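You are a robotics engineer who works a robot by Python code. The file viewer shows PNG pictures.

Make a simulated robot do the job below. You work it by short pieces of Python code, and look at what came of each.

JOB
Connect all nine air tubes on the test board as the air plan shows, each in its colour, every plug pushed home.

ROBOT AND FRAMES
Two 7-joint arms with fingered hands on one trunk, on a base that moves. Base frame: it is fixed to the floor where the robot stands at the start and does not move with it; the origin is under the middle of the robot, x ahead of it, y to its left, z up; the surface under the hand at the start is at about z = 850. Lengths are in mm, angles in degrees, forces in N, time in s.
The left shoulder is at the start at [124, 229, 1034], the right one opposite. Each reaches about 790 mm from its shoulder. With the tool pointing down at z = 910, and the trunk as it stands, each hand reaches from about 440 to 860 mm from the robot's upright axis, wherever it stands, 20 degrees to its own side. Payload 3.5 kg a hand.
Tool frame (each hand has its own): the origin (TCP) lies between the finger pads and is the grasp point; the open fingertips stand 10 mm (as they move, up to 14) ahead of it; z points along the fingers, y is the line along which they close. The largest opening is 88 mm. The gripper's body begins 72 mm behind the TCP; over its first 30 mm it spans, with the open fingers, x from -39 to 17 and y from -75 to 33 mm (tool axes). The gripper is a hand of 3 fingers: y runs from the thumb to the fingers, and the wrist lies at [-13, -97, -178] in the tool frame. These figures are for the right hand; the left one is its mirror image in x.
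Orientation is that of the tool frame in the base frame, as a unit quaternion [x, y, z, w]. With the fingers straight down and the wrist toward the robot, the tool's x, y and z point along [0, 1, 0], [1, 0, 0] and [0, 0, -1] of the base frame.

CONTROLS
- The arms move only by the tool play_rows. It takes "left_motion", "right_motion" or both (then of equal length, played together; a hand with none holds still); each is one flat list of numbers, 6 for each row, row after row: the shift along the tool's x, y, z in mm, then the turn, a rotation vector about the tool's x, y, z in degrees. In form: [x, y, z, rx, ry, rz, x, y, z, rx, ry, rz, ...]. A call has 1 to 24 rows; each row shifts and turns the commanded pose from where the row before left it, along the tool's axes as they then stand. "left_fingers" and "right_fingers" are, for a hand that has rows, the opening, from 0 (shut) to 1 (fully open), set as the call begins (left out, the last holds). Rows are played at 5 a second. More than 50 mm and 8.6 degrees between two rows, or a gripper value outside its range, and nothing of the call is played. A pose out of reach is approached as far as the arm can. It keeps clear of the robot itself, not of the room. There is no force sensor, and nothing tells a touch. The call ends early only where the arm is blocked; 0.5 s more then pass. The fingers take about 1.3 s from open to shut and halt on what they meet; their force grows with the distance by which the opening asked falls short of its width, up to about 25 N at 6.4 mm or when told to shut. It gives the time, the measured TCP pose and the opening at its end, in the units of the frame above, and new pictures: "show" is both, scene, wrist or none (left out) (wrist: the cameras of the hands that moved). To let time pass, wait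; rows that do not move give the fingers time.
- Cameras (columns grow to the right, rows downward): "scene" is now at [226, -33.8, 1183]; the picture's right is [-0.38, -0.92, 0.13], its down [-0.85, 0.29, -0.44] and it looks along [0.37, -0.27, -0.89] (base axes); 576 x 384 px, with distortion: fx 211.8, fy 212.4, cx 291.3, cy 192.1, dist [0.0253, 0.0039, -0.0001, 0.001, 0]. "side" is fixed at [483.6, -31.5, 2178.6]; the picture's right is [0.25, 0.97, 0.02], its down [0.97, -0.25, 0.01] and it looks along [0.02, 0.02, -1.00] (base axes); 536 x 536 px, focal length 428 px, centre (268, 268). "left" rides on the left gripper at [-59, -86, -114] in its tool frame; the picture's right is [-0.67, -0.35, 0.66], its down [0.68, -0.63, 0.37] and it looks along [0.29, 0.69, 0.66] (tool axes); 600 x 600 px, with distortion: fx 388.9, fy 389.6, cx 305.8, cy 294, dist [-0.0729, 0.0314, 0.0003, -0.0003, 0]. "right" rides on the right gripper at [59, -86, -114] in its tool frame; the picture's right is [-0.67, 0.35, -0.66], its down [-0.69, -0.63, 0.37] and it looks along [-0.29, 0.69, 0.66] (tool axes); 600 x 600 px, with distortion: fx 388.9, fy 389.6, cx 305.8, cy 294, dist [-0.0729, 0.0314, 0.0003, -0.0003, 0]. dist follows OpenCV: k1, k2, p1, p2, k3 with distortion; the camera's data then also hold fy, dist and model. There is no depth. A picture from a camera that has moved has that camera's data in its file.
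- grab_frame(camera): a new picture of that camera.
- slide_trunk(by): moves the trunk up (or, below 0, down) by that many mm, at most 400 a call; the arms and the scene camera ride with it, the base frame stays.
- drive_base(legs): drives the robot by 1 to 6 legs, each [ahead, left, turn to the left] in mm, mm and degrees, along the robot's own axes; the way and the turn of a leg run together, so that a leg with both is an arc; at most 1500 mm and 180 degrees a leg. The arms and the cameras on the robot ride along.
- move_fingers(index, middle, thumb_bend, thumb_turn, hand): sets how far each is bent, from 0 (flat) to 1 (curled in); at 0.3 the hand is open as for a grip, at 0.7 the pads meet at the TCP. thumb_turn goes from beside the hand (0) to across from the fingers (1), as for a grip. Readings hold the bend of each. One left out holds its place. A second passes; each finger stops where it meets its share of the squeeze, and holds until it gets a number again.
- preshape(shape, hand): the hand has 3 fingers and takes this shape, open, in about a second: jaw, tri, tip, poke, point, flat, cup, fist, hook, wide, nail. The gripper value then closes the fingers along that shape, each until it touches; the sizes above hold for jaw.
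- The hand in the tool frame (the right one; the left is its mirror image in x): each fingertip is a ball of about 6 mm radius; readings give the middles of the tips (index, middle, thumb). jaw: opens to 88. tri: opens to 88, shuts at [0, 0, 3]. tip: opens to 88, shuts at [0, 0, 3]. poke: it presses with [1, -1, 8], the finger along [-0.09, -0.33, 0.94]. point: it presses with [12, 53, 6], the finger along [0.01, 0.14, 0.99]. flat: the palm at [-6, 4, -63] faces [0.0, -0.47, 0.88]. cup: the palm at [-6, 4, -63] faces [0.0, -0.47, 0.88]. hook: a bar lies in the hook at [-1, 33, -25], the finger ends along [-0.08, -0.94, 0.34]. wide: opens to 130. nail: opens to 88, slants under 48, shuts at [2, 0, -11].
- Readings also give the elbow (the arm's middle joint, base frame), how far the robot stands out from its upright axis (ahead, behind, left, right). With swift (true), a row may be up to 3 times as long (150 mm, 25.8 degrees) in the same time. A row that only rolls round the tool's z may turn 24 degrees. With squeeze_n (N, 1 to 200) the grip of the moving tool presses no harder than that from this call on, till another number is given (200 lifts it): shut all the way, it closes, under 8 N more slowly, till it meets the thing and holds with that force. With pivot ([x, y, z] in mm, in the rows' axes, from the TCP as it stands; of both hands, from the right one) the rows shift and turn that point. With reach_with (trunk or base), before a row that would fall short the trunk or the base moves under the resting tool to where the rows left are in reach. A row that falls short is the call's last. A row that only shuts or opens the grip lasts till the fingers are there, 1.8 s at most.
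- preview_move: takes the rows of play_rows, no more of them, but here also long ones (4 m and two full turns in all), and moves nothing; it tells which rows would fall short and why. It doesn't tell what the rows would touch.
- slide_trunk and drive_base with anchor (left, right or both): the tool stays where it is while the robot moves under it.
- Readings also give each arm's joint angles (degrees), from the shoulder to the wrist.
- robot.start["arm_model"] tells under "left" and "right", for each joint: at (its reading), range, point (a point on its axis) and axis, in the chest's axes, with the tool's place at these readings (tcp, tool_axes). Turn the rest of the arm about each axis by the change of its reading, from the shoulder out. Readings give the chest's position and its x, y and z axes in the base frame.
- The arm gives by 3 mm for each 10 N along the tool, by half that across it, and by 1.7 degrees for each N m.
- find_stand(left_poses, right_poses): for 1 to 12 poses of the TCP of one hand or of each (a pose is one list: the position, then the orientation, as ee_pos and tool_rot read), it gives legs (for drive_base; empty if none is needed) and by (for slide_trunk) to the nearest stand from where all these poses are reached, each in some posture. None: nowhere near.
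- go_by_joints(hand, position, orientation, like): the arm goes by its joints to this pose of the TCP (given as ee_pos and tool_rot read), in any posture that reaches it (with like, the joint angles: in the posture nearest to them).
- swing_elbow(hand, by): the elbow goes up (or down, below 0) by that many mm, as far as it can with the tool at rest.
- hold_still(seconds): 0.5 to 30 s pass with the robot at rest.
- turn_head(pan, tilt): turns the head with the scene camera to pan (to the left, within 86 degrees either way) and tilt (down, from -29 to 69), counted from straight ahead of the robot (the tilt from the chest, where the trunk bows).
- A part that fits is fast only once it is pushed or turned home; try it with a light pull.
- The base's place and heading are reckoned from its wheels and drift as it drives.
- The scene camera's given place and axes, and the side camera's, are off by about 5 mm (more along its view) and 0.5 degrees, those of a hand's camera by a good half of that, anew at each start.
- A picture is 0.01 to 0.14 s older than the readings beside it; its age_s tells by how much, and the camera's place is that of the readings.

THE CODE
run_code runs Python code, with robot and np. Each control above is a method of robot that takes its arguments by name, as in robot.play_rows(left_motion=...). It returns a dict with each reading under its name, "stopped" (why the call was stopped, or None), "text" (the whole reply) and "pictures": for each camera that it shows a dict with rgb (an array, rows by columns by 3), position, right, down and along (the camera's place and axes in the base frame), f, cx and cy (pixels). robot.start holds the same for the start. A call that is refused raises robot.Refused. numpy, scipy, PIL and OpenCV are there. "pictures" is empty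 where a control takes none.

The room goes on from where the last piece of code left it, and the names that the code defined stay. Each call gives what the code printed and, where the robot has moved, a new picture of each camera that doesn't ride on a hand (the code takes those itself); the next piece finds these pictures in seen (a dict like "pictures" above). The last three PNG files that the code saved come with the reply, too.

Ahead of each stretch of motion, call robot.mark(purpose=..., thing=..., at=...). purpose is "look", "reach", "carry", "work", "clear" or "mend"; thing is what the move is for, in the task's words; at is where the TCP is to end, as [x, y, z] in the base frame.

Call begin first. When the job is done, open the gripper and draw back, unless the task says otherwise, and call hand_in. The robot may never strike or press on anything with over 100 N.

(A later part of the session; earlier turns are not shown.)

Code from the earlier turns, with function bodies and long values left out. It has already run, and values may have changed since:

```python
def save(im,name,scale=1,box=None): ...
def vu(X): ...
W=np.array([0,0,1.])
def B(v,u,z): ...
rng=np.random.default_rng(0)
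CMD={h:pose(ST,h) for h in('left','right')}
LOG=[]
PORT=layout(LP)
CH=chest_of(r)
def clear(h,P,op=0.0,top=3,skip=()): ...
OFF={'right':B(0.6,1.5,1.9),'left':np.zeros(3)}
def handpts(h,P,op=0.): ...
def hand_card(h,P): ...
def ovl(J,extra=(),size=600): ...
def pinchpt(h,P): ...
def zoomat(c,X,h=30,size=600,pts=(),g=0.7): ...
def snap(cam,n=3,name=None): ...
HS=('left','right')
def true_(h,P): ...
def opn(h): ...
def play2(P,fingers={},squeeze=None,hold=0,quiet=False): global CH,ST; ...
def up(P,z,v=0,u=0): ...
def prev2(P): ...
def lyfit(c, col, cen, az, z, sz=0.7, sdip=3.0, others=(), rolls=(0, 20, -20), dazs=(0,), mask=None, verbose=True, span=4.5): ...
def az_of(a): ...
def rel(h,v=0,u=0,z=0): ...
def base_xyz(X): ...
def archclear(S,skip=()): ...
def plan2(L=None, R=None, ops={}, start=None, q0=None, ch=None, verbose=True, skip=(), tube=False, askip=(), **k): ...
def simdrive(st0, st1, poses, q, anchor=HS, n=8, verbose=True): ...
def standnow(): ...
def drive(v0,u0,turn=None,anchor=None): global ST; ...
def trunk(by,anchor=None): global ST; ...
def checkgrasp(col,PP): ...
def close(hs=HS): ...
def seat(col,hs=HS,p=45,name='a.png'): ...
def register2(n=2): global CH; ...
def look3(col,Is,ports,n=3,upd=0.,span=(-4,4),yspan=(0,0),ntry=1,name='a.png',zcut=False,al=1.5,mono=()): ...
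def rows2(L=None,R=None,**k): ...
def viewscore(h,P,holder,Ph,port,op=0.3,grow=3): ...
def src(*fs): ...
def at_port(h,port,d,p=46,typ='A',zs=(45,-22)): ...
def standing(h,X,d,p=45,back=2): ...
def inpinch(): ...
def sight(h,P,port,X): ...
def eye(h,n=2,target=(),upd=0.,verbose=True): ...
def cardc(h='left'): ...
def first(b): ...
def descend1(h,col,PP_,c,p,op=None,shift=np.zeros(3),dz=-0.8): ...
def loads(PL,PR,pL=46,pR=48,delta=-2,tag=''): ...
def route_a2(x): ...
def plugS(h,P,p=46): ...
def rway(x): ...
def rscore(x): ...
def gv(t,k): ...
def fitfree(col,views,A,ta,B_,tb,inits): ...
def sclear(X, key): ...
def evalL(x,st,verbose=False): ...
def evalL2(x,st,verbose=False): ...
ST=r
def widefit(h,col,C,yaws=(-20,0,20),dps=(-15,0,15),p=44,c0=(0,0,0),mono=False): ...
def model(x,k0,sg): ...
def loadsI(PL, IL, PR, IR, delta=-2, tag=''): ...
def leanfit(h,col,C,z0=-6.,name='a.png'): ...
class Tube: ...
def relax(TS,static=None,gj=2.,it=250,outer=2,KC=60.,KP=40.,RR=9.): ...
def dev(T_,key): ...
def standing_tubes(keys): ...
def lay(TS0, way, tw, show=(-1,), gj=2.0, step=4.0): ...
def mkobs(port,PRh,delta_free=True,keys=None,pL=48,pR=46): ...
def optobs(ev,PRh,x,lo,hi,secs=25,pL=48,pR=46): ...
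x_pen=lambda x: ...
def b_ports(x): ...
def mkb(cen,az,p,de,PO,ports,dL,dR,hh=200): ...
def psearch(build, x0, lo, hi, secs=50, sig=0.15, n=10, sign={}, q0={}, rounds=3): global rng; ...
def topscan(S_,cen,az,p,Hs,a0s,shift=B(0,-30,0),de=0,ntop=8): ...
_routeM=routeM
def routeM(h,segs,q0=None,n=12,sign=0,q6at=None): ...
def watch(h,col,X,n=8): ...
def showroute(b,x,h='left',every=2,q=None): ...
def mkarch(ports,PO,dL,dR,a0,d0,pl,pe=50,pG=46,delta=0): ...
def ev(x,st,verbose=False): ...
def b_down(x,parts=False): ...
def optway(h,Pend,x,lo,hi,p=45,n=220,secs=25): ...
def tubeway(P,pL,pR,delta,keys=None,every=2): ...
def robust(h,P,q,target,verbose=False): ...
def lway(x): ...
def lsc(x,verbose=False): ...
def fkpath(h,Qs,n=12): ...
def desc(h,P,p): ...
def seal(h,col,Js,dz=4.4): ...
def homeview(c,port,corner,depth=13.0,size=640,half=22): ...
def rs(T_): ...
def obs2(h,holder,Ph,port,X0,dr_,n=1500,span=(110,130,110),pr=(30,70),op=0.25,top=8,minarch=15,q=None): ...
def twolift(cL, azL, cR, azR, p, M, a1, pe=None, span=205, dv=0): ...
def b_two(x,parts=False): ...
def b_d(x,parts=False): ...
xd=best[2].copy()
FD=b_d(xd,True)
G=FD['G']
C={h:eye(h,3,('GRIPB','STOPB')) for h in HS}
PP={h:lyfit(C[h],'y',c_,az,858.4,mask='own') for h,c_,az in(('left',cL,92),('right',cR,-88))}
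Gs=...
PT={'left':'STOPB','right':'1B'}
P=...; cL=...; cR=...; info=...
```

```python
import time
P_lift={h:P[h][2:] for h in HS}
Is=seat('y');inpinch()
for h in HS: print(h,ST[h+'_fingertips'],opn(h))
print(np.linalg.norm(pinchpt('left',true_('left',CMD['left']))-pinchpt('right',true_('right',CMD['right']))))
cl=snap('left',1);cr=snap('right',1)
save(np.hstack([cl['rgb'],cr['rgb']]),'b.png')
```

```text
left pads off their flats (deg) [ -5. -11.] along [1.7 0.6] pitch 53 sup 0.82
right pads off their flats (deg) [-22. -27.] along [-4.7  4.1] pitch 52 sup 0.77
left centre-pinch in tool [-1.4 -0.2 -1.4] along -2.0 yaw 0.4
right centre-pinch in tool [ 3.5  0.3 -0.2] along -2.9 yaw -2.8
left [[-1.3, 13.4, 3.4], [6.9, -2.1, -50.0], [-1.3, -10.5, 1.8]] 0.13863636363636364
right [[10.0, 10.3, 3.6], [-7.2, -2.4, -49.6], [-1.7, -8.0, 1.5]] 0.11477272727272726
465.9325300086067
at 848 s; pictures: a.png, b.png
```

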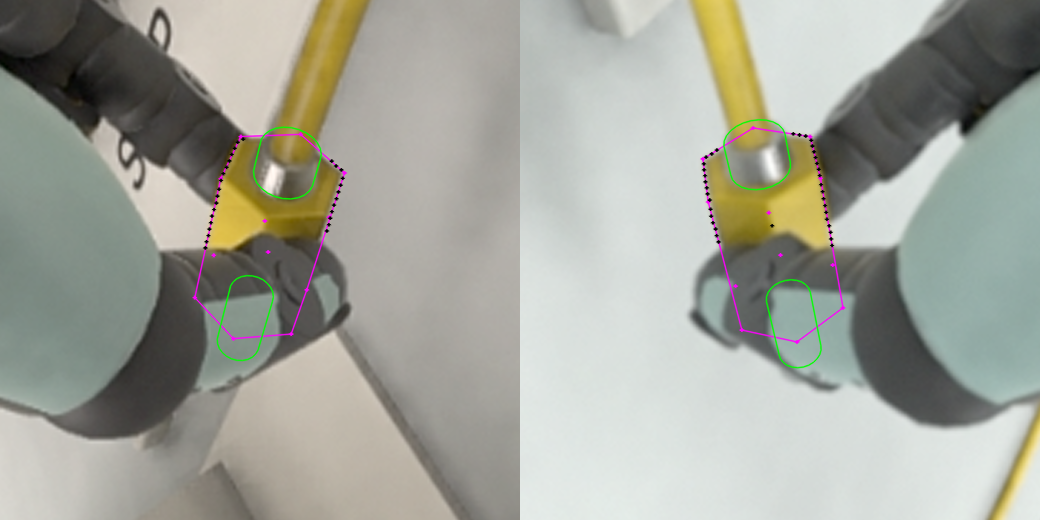

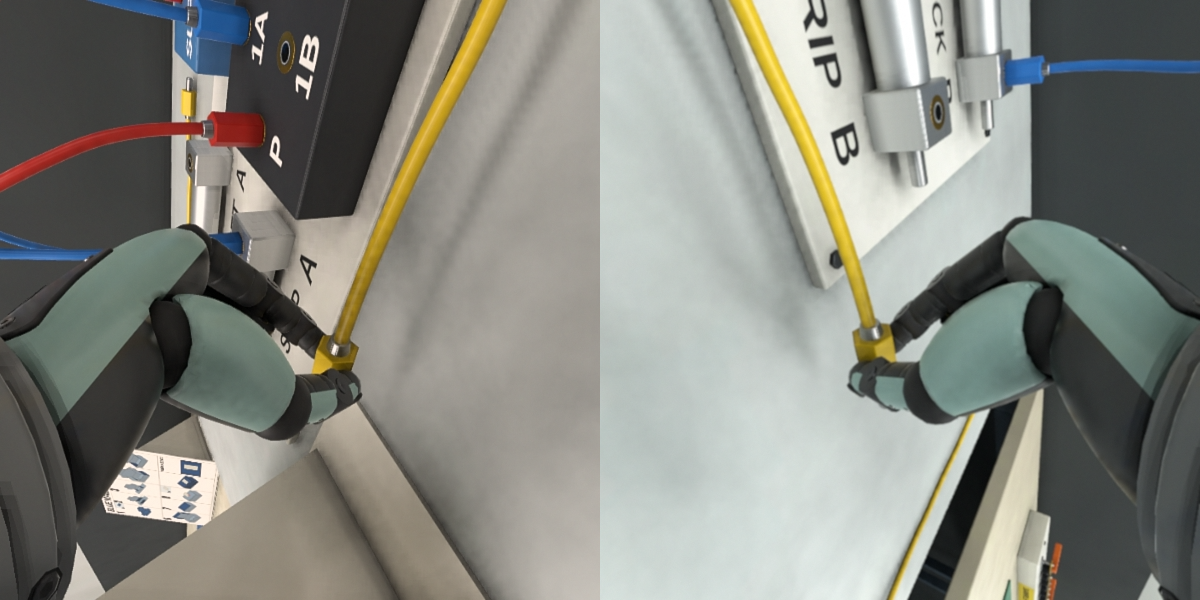

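```python
r=robot.grab_frame(camera='right');print({k:v for k,v in r.items() if k not in('pictures','text')})
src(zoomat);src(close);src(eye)
```

```text
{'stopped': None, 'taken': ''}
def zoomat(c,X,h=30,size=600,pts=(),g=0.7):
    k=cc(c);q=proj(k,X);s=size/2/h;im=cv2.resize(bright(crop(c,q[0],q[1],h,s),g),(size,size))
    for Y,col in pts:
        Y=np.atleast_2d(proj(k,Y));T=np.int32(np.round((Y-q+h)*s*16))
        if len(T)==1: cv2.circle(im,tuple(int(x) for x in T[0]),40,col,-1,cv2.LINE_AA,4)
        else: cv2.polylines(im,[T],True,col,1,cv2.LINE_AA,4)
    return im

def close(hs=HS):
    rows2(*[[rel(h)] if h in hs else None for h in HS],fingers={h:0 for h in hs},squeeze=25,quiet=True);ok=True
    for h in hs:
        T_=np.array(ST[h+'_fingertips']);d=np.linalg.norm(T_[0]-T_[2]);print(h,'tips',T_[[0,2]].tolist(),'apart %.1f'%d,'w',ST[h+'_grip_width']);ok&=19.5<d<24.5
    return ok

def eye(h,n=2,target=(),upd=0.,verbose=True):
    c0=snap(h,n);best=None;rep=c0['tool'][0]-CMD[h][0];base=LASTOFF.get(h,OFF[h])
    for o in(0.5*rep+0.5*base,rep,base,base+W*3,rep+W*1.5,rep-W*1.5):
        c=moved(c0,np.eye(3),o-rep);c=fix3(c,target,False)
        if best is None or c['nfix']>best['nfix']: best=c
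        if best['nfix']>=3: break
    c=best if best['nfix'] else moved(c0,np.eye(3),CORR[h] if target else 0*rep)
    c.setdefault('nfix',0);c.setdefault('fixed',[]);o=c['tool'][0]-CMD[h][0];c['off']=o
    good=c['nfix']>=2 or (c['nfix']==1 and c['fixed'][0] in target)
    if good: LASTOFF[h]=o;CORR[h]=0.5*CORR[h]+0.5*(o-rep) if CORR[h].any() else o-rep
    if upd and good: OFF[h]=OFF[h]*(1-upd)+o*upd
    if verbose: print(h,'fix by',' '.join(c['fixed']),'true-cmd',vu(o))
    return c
at 848 s; pictures: none, as the robot has not moved
```

```python
c=eye('right',4);J=Is['right']
print(J.keys())
a=zoomat(c,true_('right',CMD['right'])[0],h=55,size=700,g=0.6)
c2=eye('left',4);b=zoomat(c2,true_('left',CMD['left'])[0],h=55,size=700,g=0.6)
save(np.hstack([b,a]),'a.png')
print(LOG[-1][:1500])
```

```text
right fix by GRIPB true-cmd [-6.7  0.5 12.6]
dict_keys(['c', 'R', 'a', 'tip', 'cw', 'Rw', 'tw', 'sup', 'sups', 'med', 'pic', 'pic2', 'p', 'es', 'es2', 'true', 'seat'])
left fix by 1B true-cmd [-0.7  1.5  1.7]
time_s: 847.2
left_ee_pos: [376.0, 130.5, 910.3]
left_tool_rot: [0.759, 0.581, 0.188, -0.227]
left_grip_width: 12.2
left_shape: tip
left_bend: [0.64, 1.0, 0.66, 1.0]
left_fingertips: [[-1.3, 13.4, 3.4], [6.9, -2.1, -50.0], [-1.3, -10.5, 1.8]]
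left_joint angles: [94.0, 39.1, -113.4, 100.1, 81.9, -93.8, 111.7]
left_elbow: [262.5, 281.9, 1262.6]
right_ee_pos: [270.1, -320.4, 910.0]
right_tool_rot: [0.737, 0.609, -0.262, 0.134]
right_grip_width: 10.1
right_shape: tip
right_bend: [0.65, 1.0, 0.67, 1.0]
right_fingertips: [[10.0, 10.3, 3.6], [-7.2, -2.4, -49.6], [-1.7, -8.0, 1.5]]
right_joint angles: [77.8, 53.5, -95.7, 102.0, 67.5, -94.9, 93.9]
right_elbow: [31.0, -394.5, 1215.8]
left joints allow a turn about the tool's z of: [150.0, -70.0]
right joints allow a turn about the tool's z of: [60.0, -140.0]
trunk travel left (down, up): [-304.0, 151.0]
robot x, y, heading: [-154.0, 71.7, -15.6]
stands out: [554.0, 246.0, 387.0, 476.0]
chest position: [-157.4, 73.9, 1229.0]
chest axes: [[0.9611, -0.2682, -0.0657], [0.2688, 0.9632, 0.0003], [0.0632, -0.018, 0.9978]]
head pan, tilt: [-20.0, 55.0]
at 848 s; pictures: a.png
```

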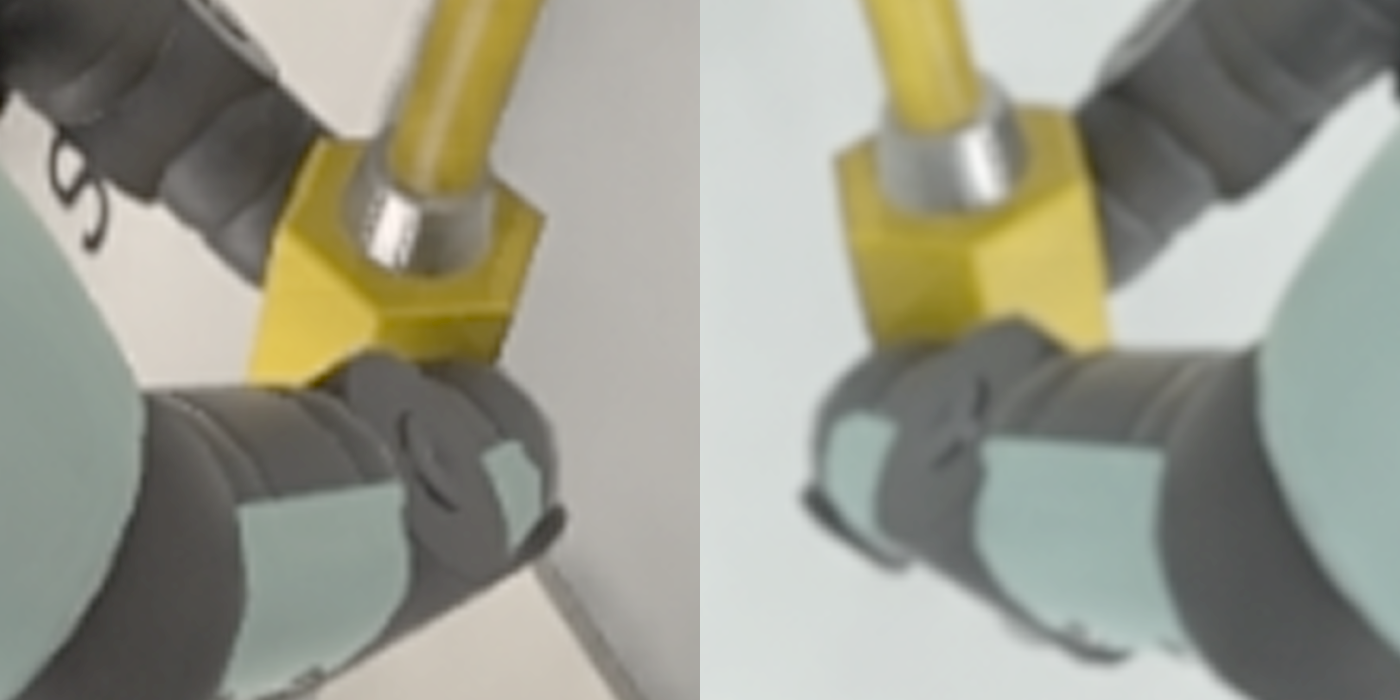

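```python
import re
robot.mark(purpose='carry',thing='yellow tube for 1B and STOP B',at=[float(x) for x in CMD['right'][0]])
rows2([rel('left')],[rel('right')],fingers={h:0 for h in HS},squeeze=13,quiet=True)
for h in HS: print(h,ST[h+'_fingertips'],ST[h+'_grip_width'])
Is=seat('y');inpinch()
```

```text
left [[-0.1, 13.5, 3.3], [6.9, -2.1, -50.0], [-1.3, -10.5, 1.8]] 12.9
right [[0.5, 12.8, 2.5], [-7.1, -2.5, -48.9], [2.2, -10.2, 3.1]] 10.2
left pads off their flats (deg) [ -7. -10.] along [ 2.6 -1. ] pitch 53 sup 0.85
right pads off their flats (deg) [11. 11.] along [0.7 0.5] pitch 56 sup 0.88
left centre-pinch in tool [-0.6 -0.  -0.9] along -1.0 yaw 4.4
right centre-pinch in tool [ 1.6  0.2 -0.3] along -1.4 yaw -2.0
at 850 s; pictures: scene, side, a.png
```

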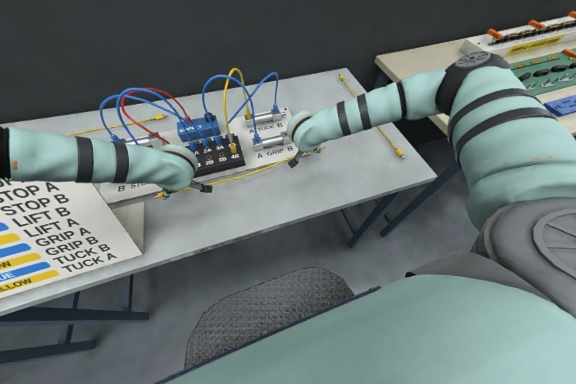

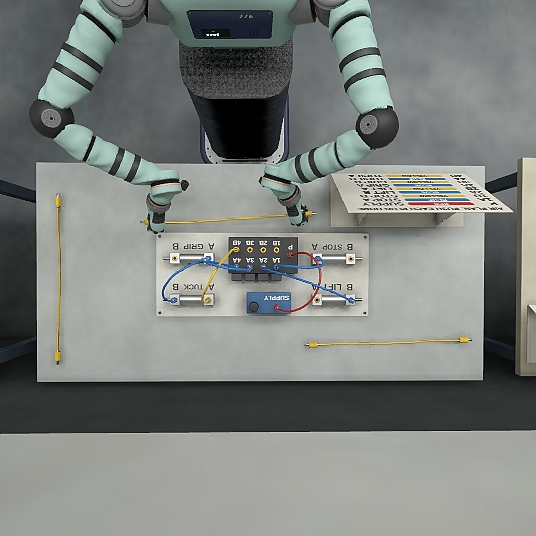

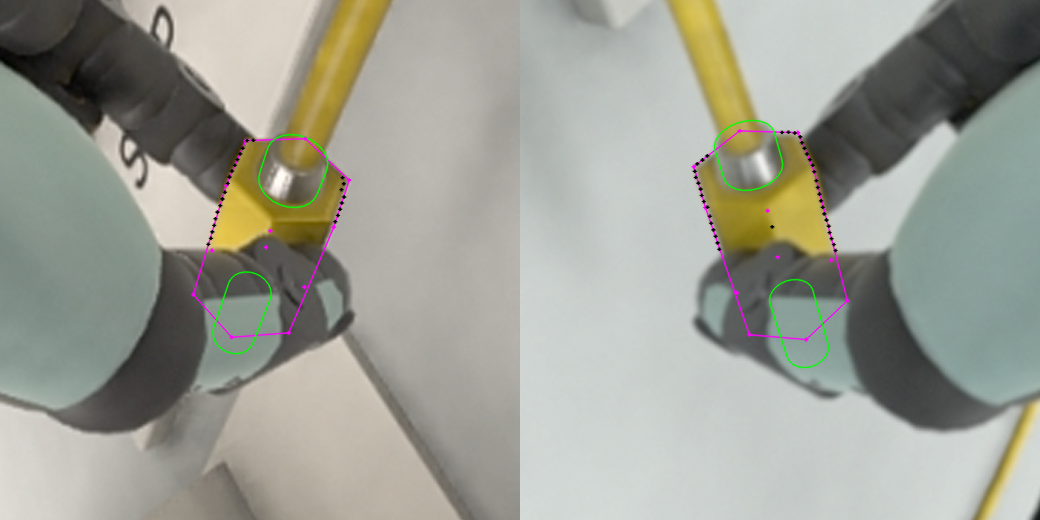

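```python
print(prev2(P_lift));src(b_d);print(np.round(xd,1));print(type(FD),FD.keys() if isinstance(FD,dict) else len(FD))
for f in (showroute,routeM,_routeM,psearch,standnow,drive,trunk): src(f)
print([(vu(P_lift['left'][i][0]),vu(P_lift['right'][i][0])) for i in range(0,len(P_lift['left']),3)])
```

```text
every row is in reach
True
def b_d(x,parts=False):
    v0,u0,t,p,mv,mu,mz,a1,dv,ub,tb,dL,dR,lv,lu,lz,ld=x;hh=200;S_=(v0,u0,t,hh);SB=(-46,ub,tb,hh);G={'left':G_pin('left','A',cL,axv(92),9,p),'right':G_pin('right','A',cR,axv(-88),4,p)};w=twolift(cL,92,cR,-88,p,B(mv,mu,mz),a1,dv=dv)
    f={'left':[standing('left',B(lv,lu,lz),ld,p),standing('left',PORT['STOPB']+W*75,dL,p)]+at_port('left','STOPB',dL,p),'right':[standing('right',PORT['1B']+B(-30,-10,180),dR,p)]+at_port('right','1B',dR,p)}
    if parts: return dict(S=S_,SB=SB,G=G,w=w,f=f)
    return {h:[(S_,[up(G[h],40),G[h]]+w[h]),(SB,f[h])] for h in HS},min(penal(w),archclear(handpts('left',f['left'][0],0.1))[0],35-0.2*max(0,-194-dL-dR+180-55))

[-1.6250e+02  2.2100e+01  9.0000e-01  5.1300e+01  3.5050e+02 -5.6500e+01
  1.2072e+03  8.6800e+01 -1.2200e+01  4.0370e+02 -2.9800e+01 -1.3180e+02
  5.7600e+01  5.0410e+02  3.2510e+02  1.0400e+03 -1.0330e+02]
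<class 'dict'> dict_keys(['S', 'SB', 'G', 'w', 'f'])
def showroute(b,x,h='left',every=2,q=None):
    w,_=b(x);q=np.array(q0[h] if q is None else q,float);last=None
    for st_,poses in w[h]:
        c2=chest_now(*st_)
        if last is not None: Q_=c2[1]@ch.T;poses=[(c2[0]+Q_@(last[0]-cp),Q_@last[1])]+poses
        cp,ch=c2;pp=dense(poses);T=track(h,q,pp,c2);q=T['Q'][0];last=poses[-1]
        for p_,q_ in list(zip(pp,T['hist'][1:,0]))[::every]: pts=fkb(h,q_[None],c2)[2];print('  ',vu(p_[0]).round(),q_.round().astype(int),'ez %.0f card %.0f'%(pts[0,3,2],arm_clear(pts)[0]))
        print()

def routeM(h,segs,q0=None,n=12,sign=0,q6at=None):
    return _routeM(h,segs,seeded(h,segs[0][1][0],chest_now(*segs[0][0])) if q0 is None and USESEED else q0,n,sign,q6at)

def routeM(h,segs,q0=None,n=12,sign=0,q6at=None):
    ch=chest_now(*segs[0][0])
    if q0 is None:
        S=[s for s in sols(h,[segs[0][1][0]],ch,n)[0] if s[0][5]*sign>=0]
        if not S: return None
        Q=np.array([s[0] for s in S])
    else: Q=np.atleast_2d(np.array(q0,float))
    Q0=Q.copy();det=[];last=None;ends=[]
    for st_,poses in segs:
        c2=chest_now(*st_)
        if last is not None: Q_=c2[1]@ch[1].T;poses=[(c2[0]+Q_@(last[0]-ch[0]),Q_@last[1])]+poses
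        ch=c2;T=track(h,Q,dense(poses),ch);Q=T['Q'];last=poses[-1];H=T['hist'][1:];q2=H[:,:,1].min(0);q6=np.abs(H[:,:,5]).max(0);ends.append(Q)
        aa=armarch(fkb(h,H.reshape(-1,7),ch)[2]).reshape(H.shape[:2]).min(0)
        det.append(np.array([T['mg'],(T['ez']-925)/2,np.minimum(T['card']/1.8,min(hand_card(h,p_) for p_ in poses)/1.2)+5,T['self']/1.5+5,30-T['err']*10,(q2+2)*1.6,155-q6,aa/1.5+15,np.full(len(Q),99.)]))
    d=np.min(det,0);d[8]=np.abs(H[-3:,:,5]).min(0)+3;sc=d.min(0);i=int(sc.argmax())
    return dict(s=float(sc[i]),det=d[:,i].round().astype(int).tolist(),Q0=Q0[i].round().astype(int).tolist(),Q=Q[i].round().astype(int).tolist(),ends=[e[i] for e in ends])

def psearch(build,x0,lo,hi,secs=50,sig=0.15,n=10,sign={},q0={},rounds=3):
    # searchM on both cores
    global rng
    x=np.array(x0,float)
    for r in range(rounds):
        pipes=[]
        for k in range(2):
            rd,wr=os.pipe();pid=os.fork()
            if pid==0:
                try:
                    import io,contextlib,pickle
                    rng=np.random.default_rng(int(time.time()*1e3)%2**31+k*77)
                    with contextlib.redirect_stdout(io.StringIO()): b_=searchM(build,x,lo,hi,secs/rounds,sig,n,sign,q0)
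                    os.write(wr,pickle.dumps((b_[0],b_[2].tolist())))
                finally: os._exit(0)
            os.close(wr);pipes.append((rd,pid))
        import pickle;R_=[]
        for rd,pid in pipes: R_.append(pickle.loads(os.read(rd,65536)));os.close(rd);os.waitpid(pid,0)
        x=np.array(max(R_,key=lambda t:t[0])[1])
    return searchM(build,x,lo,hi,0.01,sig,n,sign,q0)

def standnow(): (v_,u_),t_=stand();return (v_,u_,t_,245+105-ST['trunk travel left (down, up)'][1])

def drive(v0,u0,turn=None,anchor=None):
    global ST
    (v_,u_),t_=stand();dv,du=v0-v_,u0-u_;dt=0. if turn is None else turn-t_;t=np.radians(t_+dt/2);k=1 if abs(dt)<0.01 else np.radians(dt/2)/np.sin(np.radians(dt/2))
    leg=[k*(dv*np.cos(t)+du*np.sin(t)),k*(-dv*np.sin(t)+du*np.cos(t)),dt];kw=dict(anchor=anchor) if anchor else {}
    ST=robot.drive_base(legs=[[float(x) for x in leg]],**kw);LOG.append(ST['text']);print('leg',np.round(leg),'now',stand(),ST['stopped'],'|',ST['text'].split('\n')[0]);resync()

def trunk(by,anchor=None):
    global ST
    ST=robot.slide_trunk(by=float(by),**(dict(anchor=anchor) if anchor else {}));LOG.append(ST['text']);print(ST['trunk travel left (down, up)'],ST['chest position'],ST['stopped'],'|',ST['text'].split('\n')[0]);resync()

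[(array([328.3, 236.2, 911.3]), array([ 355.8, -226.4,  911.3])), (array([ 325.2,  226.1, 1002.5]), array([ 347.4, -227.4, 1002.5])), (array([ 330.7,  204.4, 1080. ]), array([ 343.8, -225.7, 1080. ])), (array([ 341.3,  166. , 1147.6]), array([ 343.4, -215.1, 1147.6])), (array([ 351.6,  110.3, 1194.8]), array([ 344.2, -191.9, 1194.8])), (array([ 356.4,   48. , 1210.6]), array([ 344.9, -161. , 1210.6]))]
at 850 s; pictures: scene, side
```

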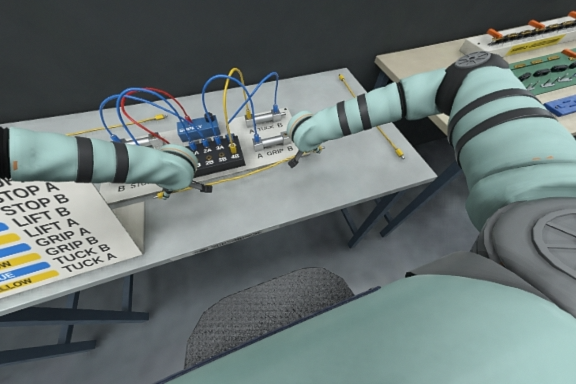

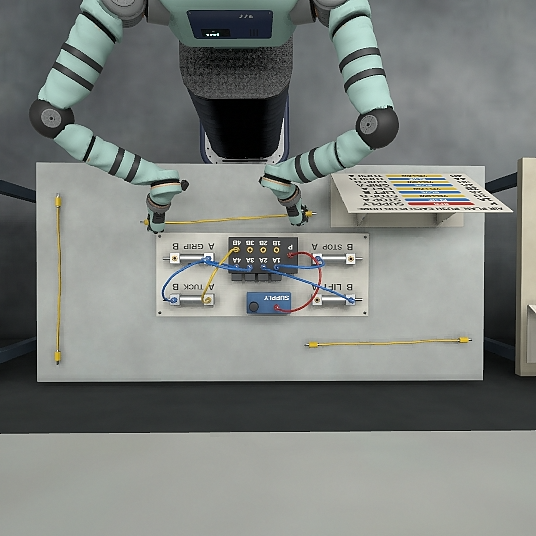

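```python
robot.mark(purpose='carry',thing='yellow tube for 1B and STOP B',at=[float(x) for x in P_lift['right'][-1][0]])
play2(P_lift)
for h in HS: print(h,ST[h+'_fingertips'])
Is=seat('y');inpinch();print(standnow())
```

```text
left vu [ 354.7   48.1 1209.4] meas-cmd(vu) [-1.9  0.9 -0.2] rot [-0.1  0.1 -0.1] w 12.9 q [ 97  63 -79 109  85 -35 106] elbow [ 126.4  437.9 1327.5] t 853.7 stopped: None
right vu [ 344.5 -161.4 1210.5] meas-cmd(vu) [-7.2  0.1 12. ] rot [ 0.  -0.1 -0.1] w 9.7 q [ 82  92 -70 115 112 -33  72] elbow [ -15.5 -478.  1318.6] t 853.7 stopped: None
left [[-0.1, 13.5, 3.3], [6.9, -2.1, -50.0], [-1.3, -10.5, 1.8]]
right [[-0.3, 11.9, 3.2], [-7.1, -2.5, -48.9], [0.7, -10.7, 3.4]]
left pads off their flats (deg) [-3. -7.] along [ 2.4 -1. ] pitch 54 sup 0.85
right pads off their flats (deg) [13.  1.] along [2.4 0.5] pitch 51 sup 0.74
left centre-pinch in tool [-0.5  0.5 -1. ] along -0.9 yaw 3.8
right centre-pinch in tool [1.7 0.3 0.6] along -0.9 yaw 3.4
(np.float64(-163.1), np.float64(28.4), np.float64(1.0100275515081), 199.0)
at 855 s; pictures: scene, side, a.png
```

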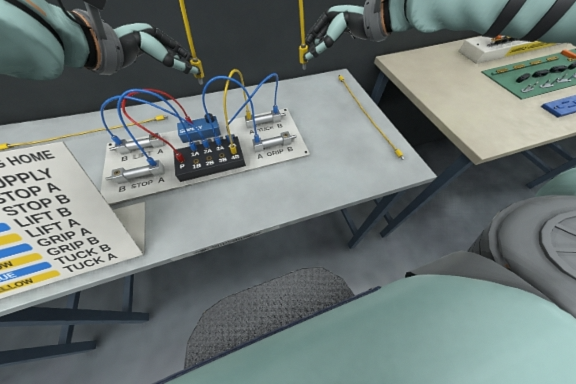

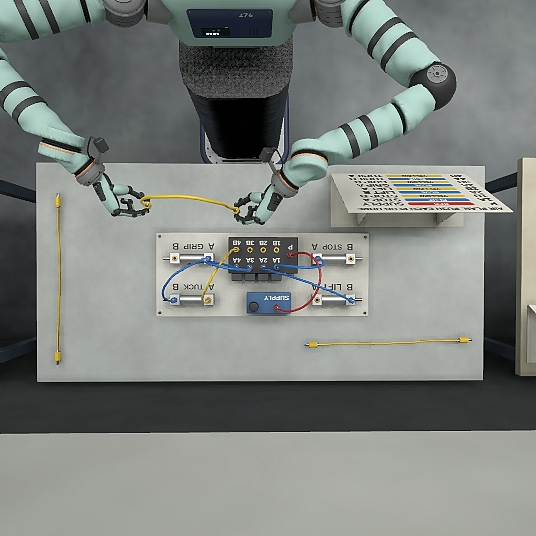

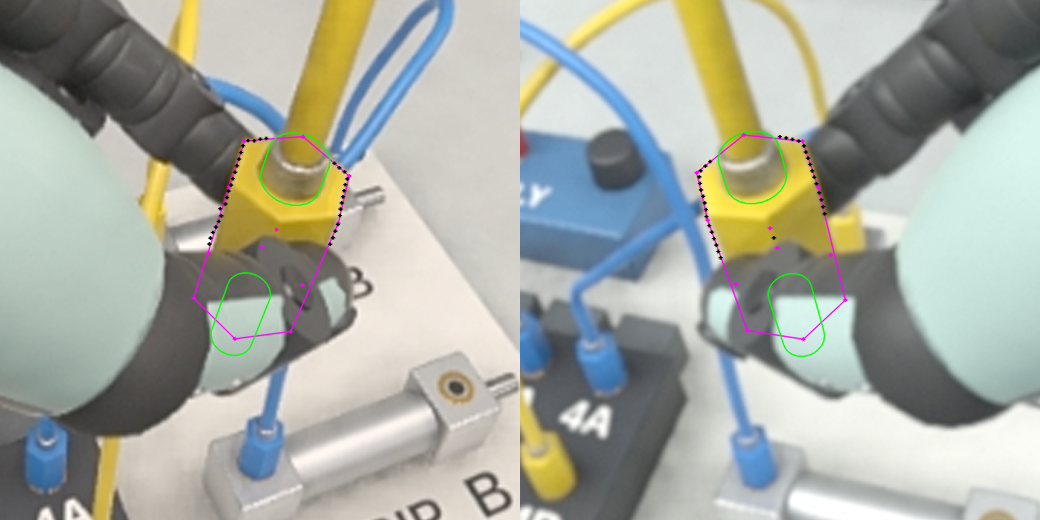

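```python
S0=standnow();SB=(-46,404,-30,S0[3]);poses={h:true_(h,CMD[h]) for h in HS};q={h:ST[h+'_joint angles'] for h in HS}
P1,q1,ch1=simdrive(S0,SB,poses,q,anchor=())
for h in HS: print(h,vu(P1[h][0]),q1[h].round())
pL,pR=53,52;dL,dR=-132,58
def dway(dL,dR,pL,pR,lv=504,lu=325,lz=1040,ld=-103):
    return {'left':[standing('left',B(lv,lu,lz),ld,pL),standing('left',PORT['STOPB']+W*90,dL,pL),at_port('left','STOPB',dL,pL)[0]],'right':[standing('right',PORT['1B']+B(-30,-10,180),dR,pR),standing('right',PORT['1B']+B(-5,-2,100),dR,pR),at_port('right','1B',dR,pR)[0]]}
f=dway(dL,dR,pL,pR)
P,info,qe=plan2(f['left'],f['right'],start=P1,q0=q1,ch=ch1,tube=True)
for i in range(0,len(P['left'])): print(i,vu(P['left'][i][0]).round(),vu(P['right'][i][0]).round())
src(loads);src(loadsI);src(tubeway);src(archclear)
```

```text
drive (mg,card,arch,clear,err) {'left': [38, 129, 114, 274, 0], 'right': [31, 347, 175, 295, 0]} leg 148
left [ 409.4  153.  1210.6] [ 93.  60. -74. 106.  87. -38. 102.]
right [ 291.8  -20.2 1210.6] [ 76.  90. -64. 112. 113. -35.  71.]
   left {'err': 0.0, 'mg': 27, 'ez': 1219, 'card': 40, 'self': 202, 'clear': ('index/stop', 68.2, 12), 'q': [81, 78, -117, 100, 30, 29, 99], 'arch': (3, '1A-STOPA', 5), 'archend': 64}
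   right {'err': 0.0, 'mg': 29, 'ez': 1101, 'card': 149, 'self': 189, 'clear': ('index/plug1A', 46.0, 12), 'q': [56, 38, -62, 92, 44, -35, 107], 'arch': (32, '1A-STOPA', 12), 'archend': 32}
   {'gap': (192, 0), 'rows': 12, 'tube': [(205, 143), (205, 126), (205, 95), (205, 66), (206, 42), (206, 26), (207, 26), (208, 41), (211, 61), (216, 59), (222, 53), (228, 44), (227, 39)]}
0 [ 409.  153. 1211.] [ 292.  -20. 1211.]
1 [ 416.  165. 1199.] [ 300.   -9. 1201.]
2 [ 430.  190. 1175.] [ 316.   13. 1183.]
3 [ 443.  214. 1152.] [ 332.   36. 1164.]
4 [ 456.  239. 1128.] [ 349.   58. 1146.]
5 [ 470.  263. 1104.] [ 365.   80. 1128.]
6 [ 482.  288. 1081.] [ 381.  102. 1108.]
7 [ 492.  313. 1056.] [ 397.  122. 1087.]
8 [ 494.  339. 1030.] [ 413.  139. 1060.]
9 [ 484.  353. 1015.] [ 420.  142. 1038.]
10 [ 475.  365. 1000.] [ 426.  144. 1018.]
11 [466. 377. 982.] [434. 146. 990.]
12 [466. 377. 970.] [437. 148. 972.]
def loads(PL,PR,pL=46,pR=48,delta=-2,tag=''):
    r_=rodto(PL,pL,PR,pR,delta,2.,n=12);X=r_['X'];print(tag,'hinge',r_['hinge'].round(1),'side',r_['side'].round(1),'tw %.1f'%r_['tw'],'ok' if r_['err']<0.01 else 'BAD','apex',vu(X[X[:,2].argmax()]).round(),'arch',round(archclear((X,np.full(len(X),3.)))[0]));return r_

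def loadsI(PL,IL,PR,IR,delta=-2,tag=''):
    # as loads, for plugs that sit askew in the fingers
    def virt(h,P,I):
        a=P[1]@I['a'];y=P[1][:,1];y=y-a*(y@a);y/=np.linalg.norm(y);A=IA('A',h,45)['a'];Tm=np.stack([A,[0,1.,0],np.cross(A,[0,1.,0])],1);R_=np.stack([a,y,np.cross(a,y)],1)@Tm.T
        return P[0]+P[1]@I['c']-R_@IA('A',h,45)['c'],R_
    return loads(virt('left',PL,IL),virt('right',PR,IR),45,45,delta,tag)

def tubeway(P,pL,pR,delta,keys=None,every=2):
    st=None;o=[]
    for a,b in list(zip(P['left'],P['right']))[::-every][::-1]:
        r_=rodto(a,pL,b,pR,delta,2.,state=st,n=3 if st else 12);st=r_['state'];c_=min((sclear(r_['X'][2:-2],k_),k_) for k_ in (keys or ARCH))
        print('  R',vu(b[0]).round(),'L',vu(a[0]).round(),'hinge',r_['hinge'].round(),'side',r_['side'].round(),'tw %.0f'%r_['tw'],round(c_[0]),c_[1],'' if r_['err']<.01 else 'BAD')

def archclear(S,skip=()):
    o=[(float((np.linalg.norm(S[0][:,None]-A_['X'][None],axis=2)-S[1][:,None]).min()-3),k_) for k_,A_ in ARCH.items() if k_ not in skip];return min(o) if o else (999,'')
at 855 s; pictures: none, as the robot has not moved
```

```python
d0L=None
def dof(h,P_,p):
    # the d that 'standing' would need for this pose
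    return min((np.linalg.norm(standing(h,P_[0],d,p)[1]-P_[1]),d) for d in range(-180,180))[1]
print(dof('left',P1['left'],pL),dof('right',P1['right'],pR))
def dway2(x):
    a=x[0:4];b=x[4:8];dL,dR=x[8:10]
    Lw=[standing('left',B(*a[:3]),a[3],pL),standing('left',B(*b[:3]),b[3],pL),standing('left',PORT['STOPB']+W*95,dL,pL),at_port('left','STOPB',dL,pL)[0]]
    r0=pinchpt('right',P1['right']);r3=PORT['1B']+W*100
    Rw=[standing('right',B(*a[:3])+B(-100,-178,10),x[10],pR),standing('right',B(*b[:3])+B(-85,-190,15),dR,pR),standing('right',r3+B(-5,-2,0),dR,pR),at_port('right','1B',dR,pR)[0]]
    return Lw,Rw
CHs=CH
def score(x,verbose=False):
    global CH
    Lw,Rw=dway2(x);P,info,qe=plan2(Lw,Rw,start=P1,q0=q1,ch=ch1,tube=True,verbose=verbose);CH=ch1
    try: rb=robust('left',P['left'],q1['left'],qe['left'],verbose)
    finally: CH=CHs
    L_=info['left'];R_=info['right']
    t=[L_['arch'][0],R_['arch'][0]+3,L_['card']*0.8,L_['mg']+8,R_['mg']+8,min(t[1] for t in info['tube']),rb+5,35-10*L_['err'],35-10*R_['err'],40-max(0,L_['q'][4]-60)]
    return min(t)+0.05*np.mean(t)-0.15*info['rows'],t,P
x=np.array([460,290,1160,-80,504,350,1050,-108,-132,58,60.]);best=(score(x)[0],x);print(best[0],np.round(score(x)[1]))
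t0=time.time();sg=np.array([20,20,20,8,15,15,15,8,2,3,8.])
while time.time()-t0<45:
    y=best[1]+sg*rng.normal(size=len(x))*(rng.random(len(x))<0.4);y[8]=np.clip(y[8],-140,-122);y[9]=np.clip(y[9],48,66);s=score(y)[0]
    if s>best[0]: best=(s,y)
xw=best[1];print(xw.round());s,t,P=score(xw,True);print(s,np.round(t))
```

```text
-124 56
-21.564219343349233 [ 52.  35.  41.  19.  35.  39. -21.  35.  35.  40.]
[ 508.  304. 1126. -103.  500.  374. 1047. -100. -129.   48.   45.]
   left {'err': 0.0, 'mg': 23, 'ez': 1235, 'card': 34, 'self': 202, 'clear': ('index/stop', 68.2, 13), 'q': [76, 80, -109, 103, 32, 23, 100], 'arch': (40, '1A-STOPA', 4), 'archend': 68}
   right {'err': 0.0, 'mg': 27, 'ez': 1065, 'card': 122, 'self': 167, 'clear': ('thumb/plugP', 45.4, 13), 'q': [49, 33, -54, 97, 33, -50, 120], 'arch': (33, '1A-STOPA', 13), 'archend': 33}
   {'gap': (188, 6), 'rows': 13, 'tube': [(205, 143), (204, 128), (204, 100), (204, 77), (204, 63), (204, 61), (204, 69), (205, 76), (207, 66), (211, 61), (216, 56), (222, 51), (228, 44), (227, 39)]}
    0.3 [[73, 81, -105, 103, 27, 22, 105], [70, 81, -101, 103, 22, 21, 109], [75, 80, -109, 103, 31, 23, 101]] [37. 38. 35.] [23. 22. 23.] [18. 15. 22.]
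    1.0 [[76, 80, -110, 103, 32, 23, 100], [75, 80, -107, 103, 30, 22, 102], [78, 80, -111, 103, 34, 24, 98]] [34. 36. 32.] [23. 23. 23.] [25. 22. 28.]
    2.5 [[76, 80, -109, 103, 32, 23, 100], [76, 80, -109, 103, 31, 23, 101], [76, 80, -109, 103, 32, 23, 100]] [28. 29. 26.] [23. 23. 23.] [33. 31. 34.]
26.455515055524895 [40. 36. 27. 31. 35. 39. 27. 35. 35. 40.]
at 855 s; pictures: none, as the robot has not moved
```

```python
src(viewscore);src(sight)
for dR in (40,48,56,64,72):
    G_=at_port('right','1B',dR,pR,zs=(-13,))[0];print(dR,clear('right',G_,0.13,3),clear('right',G_,0.27,2),archclear(handpts('right',G_,0.27)))
for dL in (-145,-135,-128,-120):
    G_=at_port('left','STOPB',dL,pL,zs=(-13,))[0];print(dL,clear('left',G_,0.27,2),archclear(handpts('left',G_,0.27)),round(hand_card('left',G_)))
for dL,dR in((-129,48),(-129,58),(-135,52)): loads(at_port('left','STOPB',dL,pL,zs=(3,))[0],at_port('right','1B',dR,pR,zs=(3,))[0],pL,pR,0,str((dL,dR)))
```

```text
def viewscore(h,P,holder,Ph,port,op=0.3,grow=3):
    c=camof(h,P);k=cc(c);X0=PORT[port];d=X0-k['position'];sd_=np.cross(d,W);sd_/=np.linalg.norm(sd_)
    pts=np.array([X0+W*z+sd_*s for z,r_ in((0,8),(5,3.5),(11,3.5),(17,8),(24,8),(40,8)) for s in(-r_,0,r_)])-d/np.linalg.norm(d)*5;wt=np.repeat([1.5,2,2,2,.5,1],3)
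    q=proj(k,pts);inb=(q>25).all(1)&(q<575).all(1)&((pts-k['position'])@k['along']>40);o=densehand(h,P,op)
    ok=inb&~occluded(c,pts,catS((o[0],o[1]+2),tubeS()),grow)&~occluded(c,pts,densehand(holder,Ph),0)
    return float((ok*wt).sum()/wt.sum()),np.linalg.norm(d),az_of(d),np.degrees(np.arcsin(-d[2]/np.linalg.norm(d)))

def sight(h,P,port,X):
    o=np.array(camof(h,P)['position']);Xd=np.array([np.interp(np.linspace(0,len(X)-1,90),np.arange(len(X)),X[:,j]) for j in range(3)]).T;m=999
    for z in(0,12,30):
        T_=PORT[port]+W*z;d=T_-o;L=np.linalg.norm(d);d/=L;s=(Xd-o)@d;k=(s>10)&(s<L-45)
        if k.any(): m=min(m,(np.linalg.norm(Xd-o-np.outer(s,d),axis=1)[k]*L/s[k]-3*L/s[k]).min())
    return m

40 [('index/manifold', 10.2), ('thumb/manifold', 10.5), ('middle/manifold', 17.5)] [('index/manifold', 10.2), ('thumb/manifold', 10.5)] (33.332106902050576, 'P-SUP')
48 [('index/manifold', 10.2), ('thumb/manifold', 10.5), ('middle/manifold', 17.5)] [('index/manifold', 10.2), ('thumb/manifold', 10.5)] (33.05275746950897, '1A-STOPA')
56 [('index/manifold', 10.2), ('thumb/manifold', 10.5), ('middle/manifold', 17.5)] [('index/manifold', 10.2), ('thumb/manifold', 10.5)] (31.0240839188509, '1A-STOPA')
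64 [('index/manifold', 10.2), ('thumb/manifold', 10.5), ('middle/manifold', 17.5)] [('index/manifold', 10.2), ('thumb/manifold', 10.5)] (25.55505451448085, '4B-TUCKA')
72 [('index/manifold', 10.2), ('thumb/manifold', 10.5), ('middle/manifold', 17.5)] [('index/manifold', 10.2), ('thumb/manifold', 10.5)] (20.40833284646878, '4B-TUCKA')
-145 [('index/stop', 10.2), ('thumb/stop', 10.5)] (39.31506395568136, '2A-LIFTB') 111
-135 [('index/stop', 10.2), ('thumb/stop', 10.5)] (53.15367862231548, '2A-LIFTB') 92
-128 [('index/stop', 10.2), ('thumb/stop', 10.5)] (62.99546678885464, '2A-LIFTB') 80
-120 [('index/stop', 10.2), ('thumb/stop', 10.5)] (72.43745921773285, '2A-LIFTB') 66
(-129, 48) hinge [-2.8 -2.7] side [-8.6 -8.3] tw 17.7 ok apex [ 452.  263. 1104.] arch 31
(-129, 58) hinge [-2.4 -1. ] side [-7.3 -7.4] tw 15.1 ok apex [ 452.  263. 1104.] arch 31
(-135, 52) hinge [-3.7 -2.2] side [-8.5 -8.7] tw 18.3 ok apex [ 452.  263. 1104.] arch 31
at 855 s; pictures: none, as the robot has not moved
```

```python
robot.mark(purpose='carry',thing='yellow tube for 1B and STOP B',at=[float(x) for x in PORT['1B']+W*75])
drive(-46,404,-30)
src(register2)
for h in HS: print(h,ST[h+'_fingertips'],ST[h+'_joint angles'])
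```

```text
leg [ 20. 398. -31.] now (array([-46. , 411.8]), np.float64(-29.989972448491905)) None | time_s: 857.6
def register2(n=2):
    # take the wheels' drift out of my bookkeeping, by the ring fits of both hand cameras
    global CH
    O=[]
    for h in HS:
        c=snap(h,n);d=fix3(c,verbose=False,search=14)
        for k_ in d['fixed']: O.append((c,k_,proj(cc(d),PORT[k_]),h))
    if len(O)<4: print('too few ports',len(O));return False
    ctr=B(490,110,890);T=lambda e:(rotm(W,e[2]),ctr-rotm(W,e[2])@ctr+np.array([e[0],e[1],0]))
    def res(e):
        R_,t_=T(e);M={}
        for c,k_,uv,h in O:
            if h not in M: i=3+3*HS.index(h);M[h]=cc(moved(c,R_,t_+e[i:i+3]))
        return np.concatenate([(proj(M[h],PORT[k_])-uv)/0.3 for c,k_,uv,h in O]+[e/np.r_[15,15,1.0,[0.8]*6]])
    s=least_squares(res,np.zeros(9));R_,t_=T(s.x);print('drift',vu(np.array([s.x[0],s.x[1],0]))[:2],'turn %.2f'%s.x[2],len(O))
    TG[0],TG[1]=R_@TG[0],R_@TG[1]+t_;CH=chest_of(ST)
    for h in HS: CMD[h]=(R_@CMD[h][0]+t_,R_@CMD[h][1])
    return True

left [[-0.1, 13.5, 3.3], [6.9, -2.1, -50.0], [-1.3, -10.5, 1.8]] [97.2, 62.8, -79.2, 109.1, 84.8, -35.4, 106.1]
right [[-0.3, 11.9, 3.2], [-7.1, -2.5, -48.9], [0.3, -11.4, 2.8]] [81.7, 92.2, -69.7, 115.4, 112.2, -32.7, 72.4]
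at 858 s; pictures: scene, side
```

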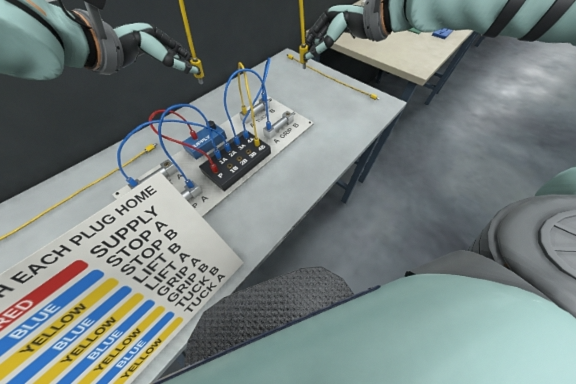

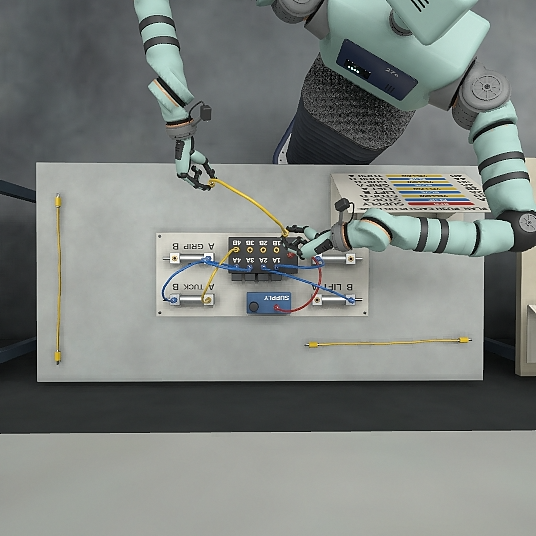

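```python
register2();print(standnow())
P1={h:true_(h,CMD[h]) for h in HS};q1={h:np.array(ST[h+'_joint angles']) for h in HS};ch1=CH;CHs=CH
x=xw.copy();x[8:10]=(-130,52);best=(score(x)[0],x);print(best[0],np.round(score(x)[1]))
t0=time.time();sg=np.array([15,15,15,6,12,12,12,6,2,3,6.])
while time.time()-t0<45:
    y=best[1]+sg*rng.normal(size=len(x))*(rng.random(len(x))<0.4);y[8]=np.clip(y[8],-140,-122);y[9]=np.clip(y[9],48,60);s=score(y)[0]
    if s>best[0]: best=(s,y)
xw=best[1];print(xw.round());s,t,P=score(xw,True);print(s,np.round(t));prev2(P)
```

```text
drift [3.8 2.6] turn 0.14 5
(np.float64(-42.9), np.float64(413.1), np.float64(-29.851235709060703), 201.0)
28.606794252286065 [41. 35. 30. 30. 33. 39. 29. 35. 35. 40.]
[ 520.  298. 1120. -109.  503.  373. 1052. -105. -130.   56.   60.]
   left {'err': 0.0, 'mg': 26, 'ez': 1248, 'card': 54, 'self': 199, 'clear': ('index/stop', 68.2, 12), 'q': [79, 79, -113, 103, 34, 25, 97], 'arch': (37, '1A-STOPA', 4), 'archend': 66}
   right {'err': 0.0, 'mg': 29, 'ez': 1100, 'card': 137, 'self': 189, 'clear': ('index/plug1A', 45.9, 12), 'q': [55, 39, -62, 95, 40, -38, 113], 'arch': (32, '1A-STOPA', 12), 'archend': 32}
   {'gap': (191, 0), 'rows': 12, 'tube': [(203, 140), (203, 124), (203, 94), (203, 71), (203, 57), (204, 59), (204, 70), (206, 65), (208, 61), (214, 56), (221, 51), (229, 44), (227, 39)]}
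    0.3 [[79, 79, -113, 103, 34, 25, 97], [77, 80, -110, 103, 31, 24, 101], [81, 79, -116, 103, 37, 25, 95]] [54. 54. 54.] [26. 26. 26.] [22. 19. 25.]
    1.0 [[79, 79, -113, 103, 34, 25, 97], [78, 80, -112, 103, 33, 24, 98], [80, 79, -115, 103, 36, 25, 96]] [53. 54. 52.] [26. 26. 26.] [25. 23. 27.]
    2.5 [[77, 80, -110, 103, 31, 24, 100], [77, 80, -110, 103, 31, 24, 100], [77, 80, -110, 103, 31, 24, 100]] [50. 51. 49.] [26. 26. 26.] [28. 27. 30.]
34.050760297898876 [37. 35. 43. 34. 37. 39. 35. 35. 35. 40.]
every row is in reach
at 858 s; pictures: scene, side
```

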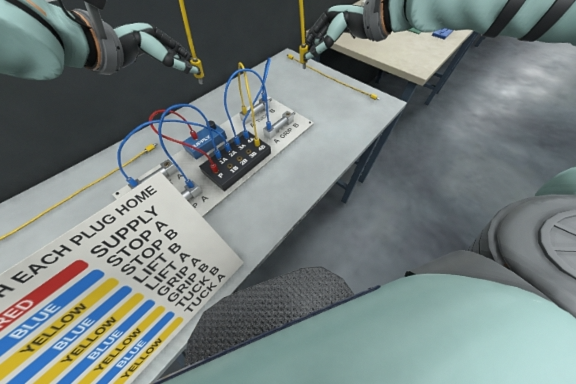

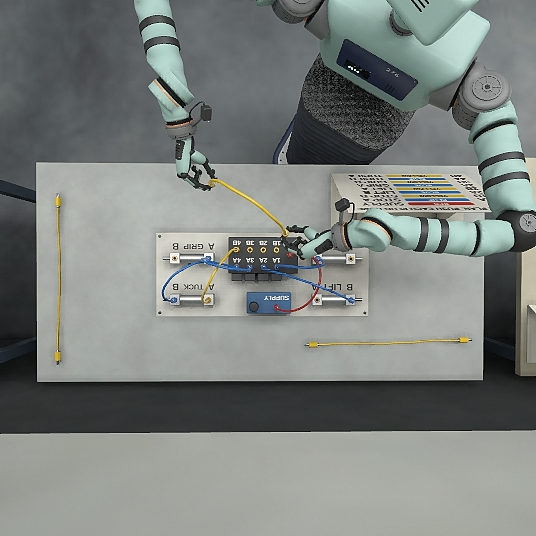

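```python
robot.mark(purpose='carry',thing='yellow tube for 1B and STOP B',at=[float(x) for x in P['right'][-1][0]])
play2(P);print(cardc())
for h in HS: print(h,ST[h+'_fingertips'])
Js=look3('y',Is,PT,3,upd=0.)
```

```text
left vu [466.3 377.5 969.5] meas-cmd(vu) [0.6 1.6 0.2] rot [-0.  -0.1  0. ] w 13.3 q [  75   81 -108  104   29   23  102] elbow [ 399.1  718.3 1263.7] t 861.7 stopped: None
right vu [436.8 150.3 973.7] meas-cmd(vu) [-7.1  3.  13.5] rot [ 0.2  0.3 -0. ] w 10.1 q [ 61  42 -71  96  33 -34 126] elbow [  14.5  -64.9 1132.6] t 861.7 stopped: None
54.731610087659746
left [[-0.4, 14.0, 3.5], [6.9, -2.1, -50.0], [0.9, -9.1, 1.7]]
right [[-0.3, 11.9, 3.2], [-7.1, -2.5, -48.9], [0.0, -11.5, 3.3]]
left tip-STOPB [-1.7  2.3 46.1] (coarse [-2.2  2.3 46.5] ) lean [-1.4  6.5] p 57.2 yaw -5.0 along 0.7 sup [0.83 0.3 ] med 0.13 true-cmd [-1.9  1.3 -0.1] nfix 4 3
right tip-1B [ 1.7  2.2 48.2] (coarse [ 1.8  3.  48.2] ) lean [-1.1 -0. ] p 52.8 yaw -0.8 along 1.1 sup [0.78 0.79] med 0.18 true-cmd [-6.5  1.4 13.6] nfix 3 4
at 862 s; pictures: scene, side, a.png
```

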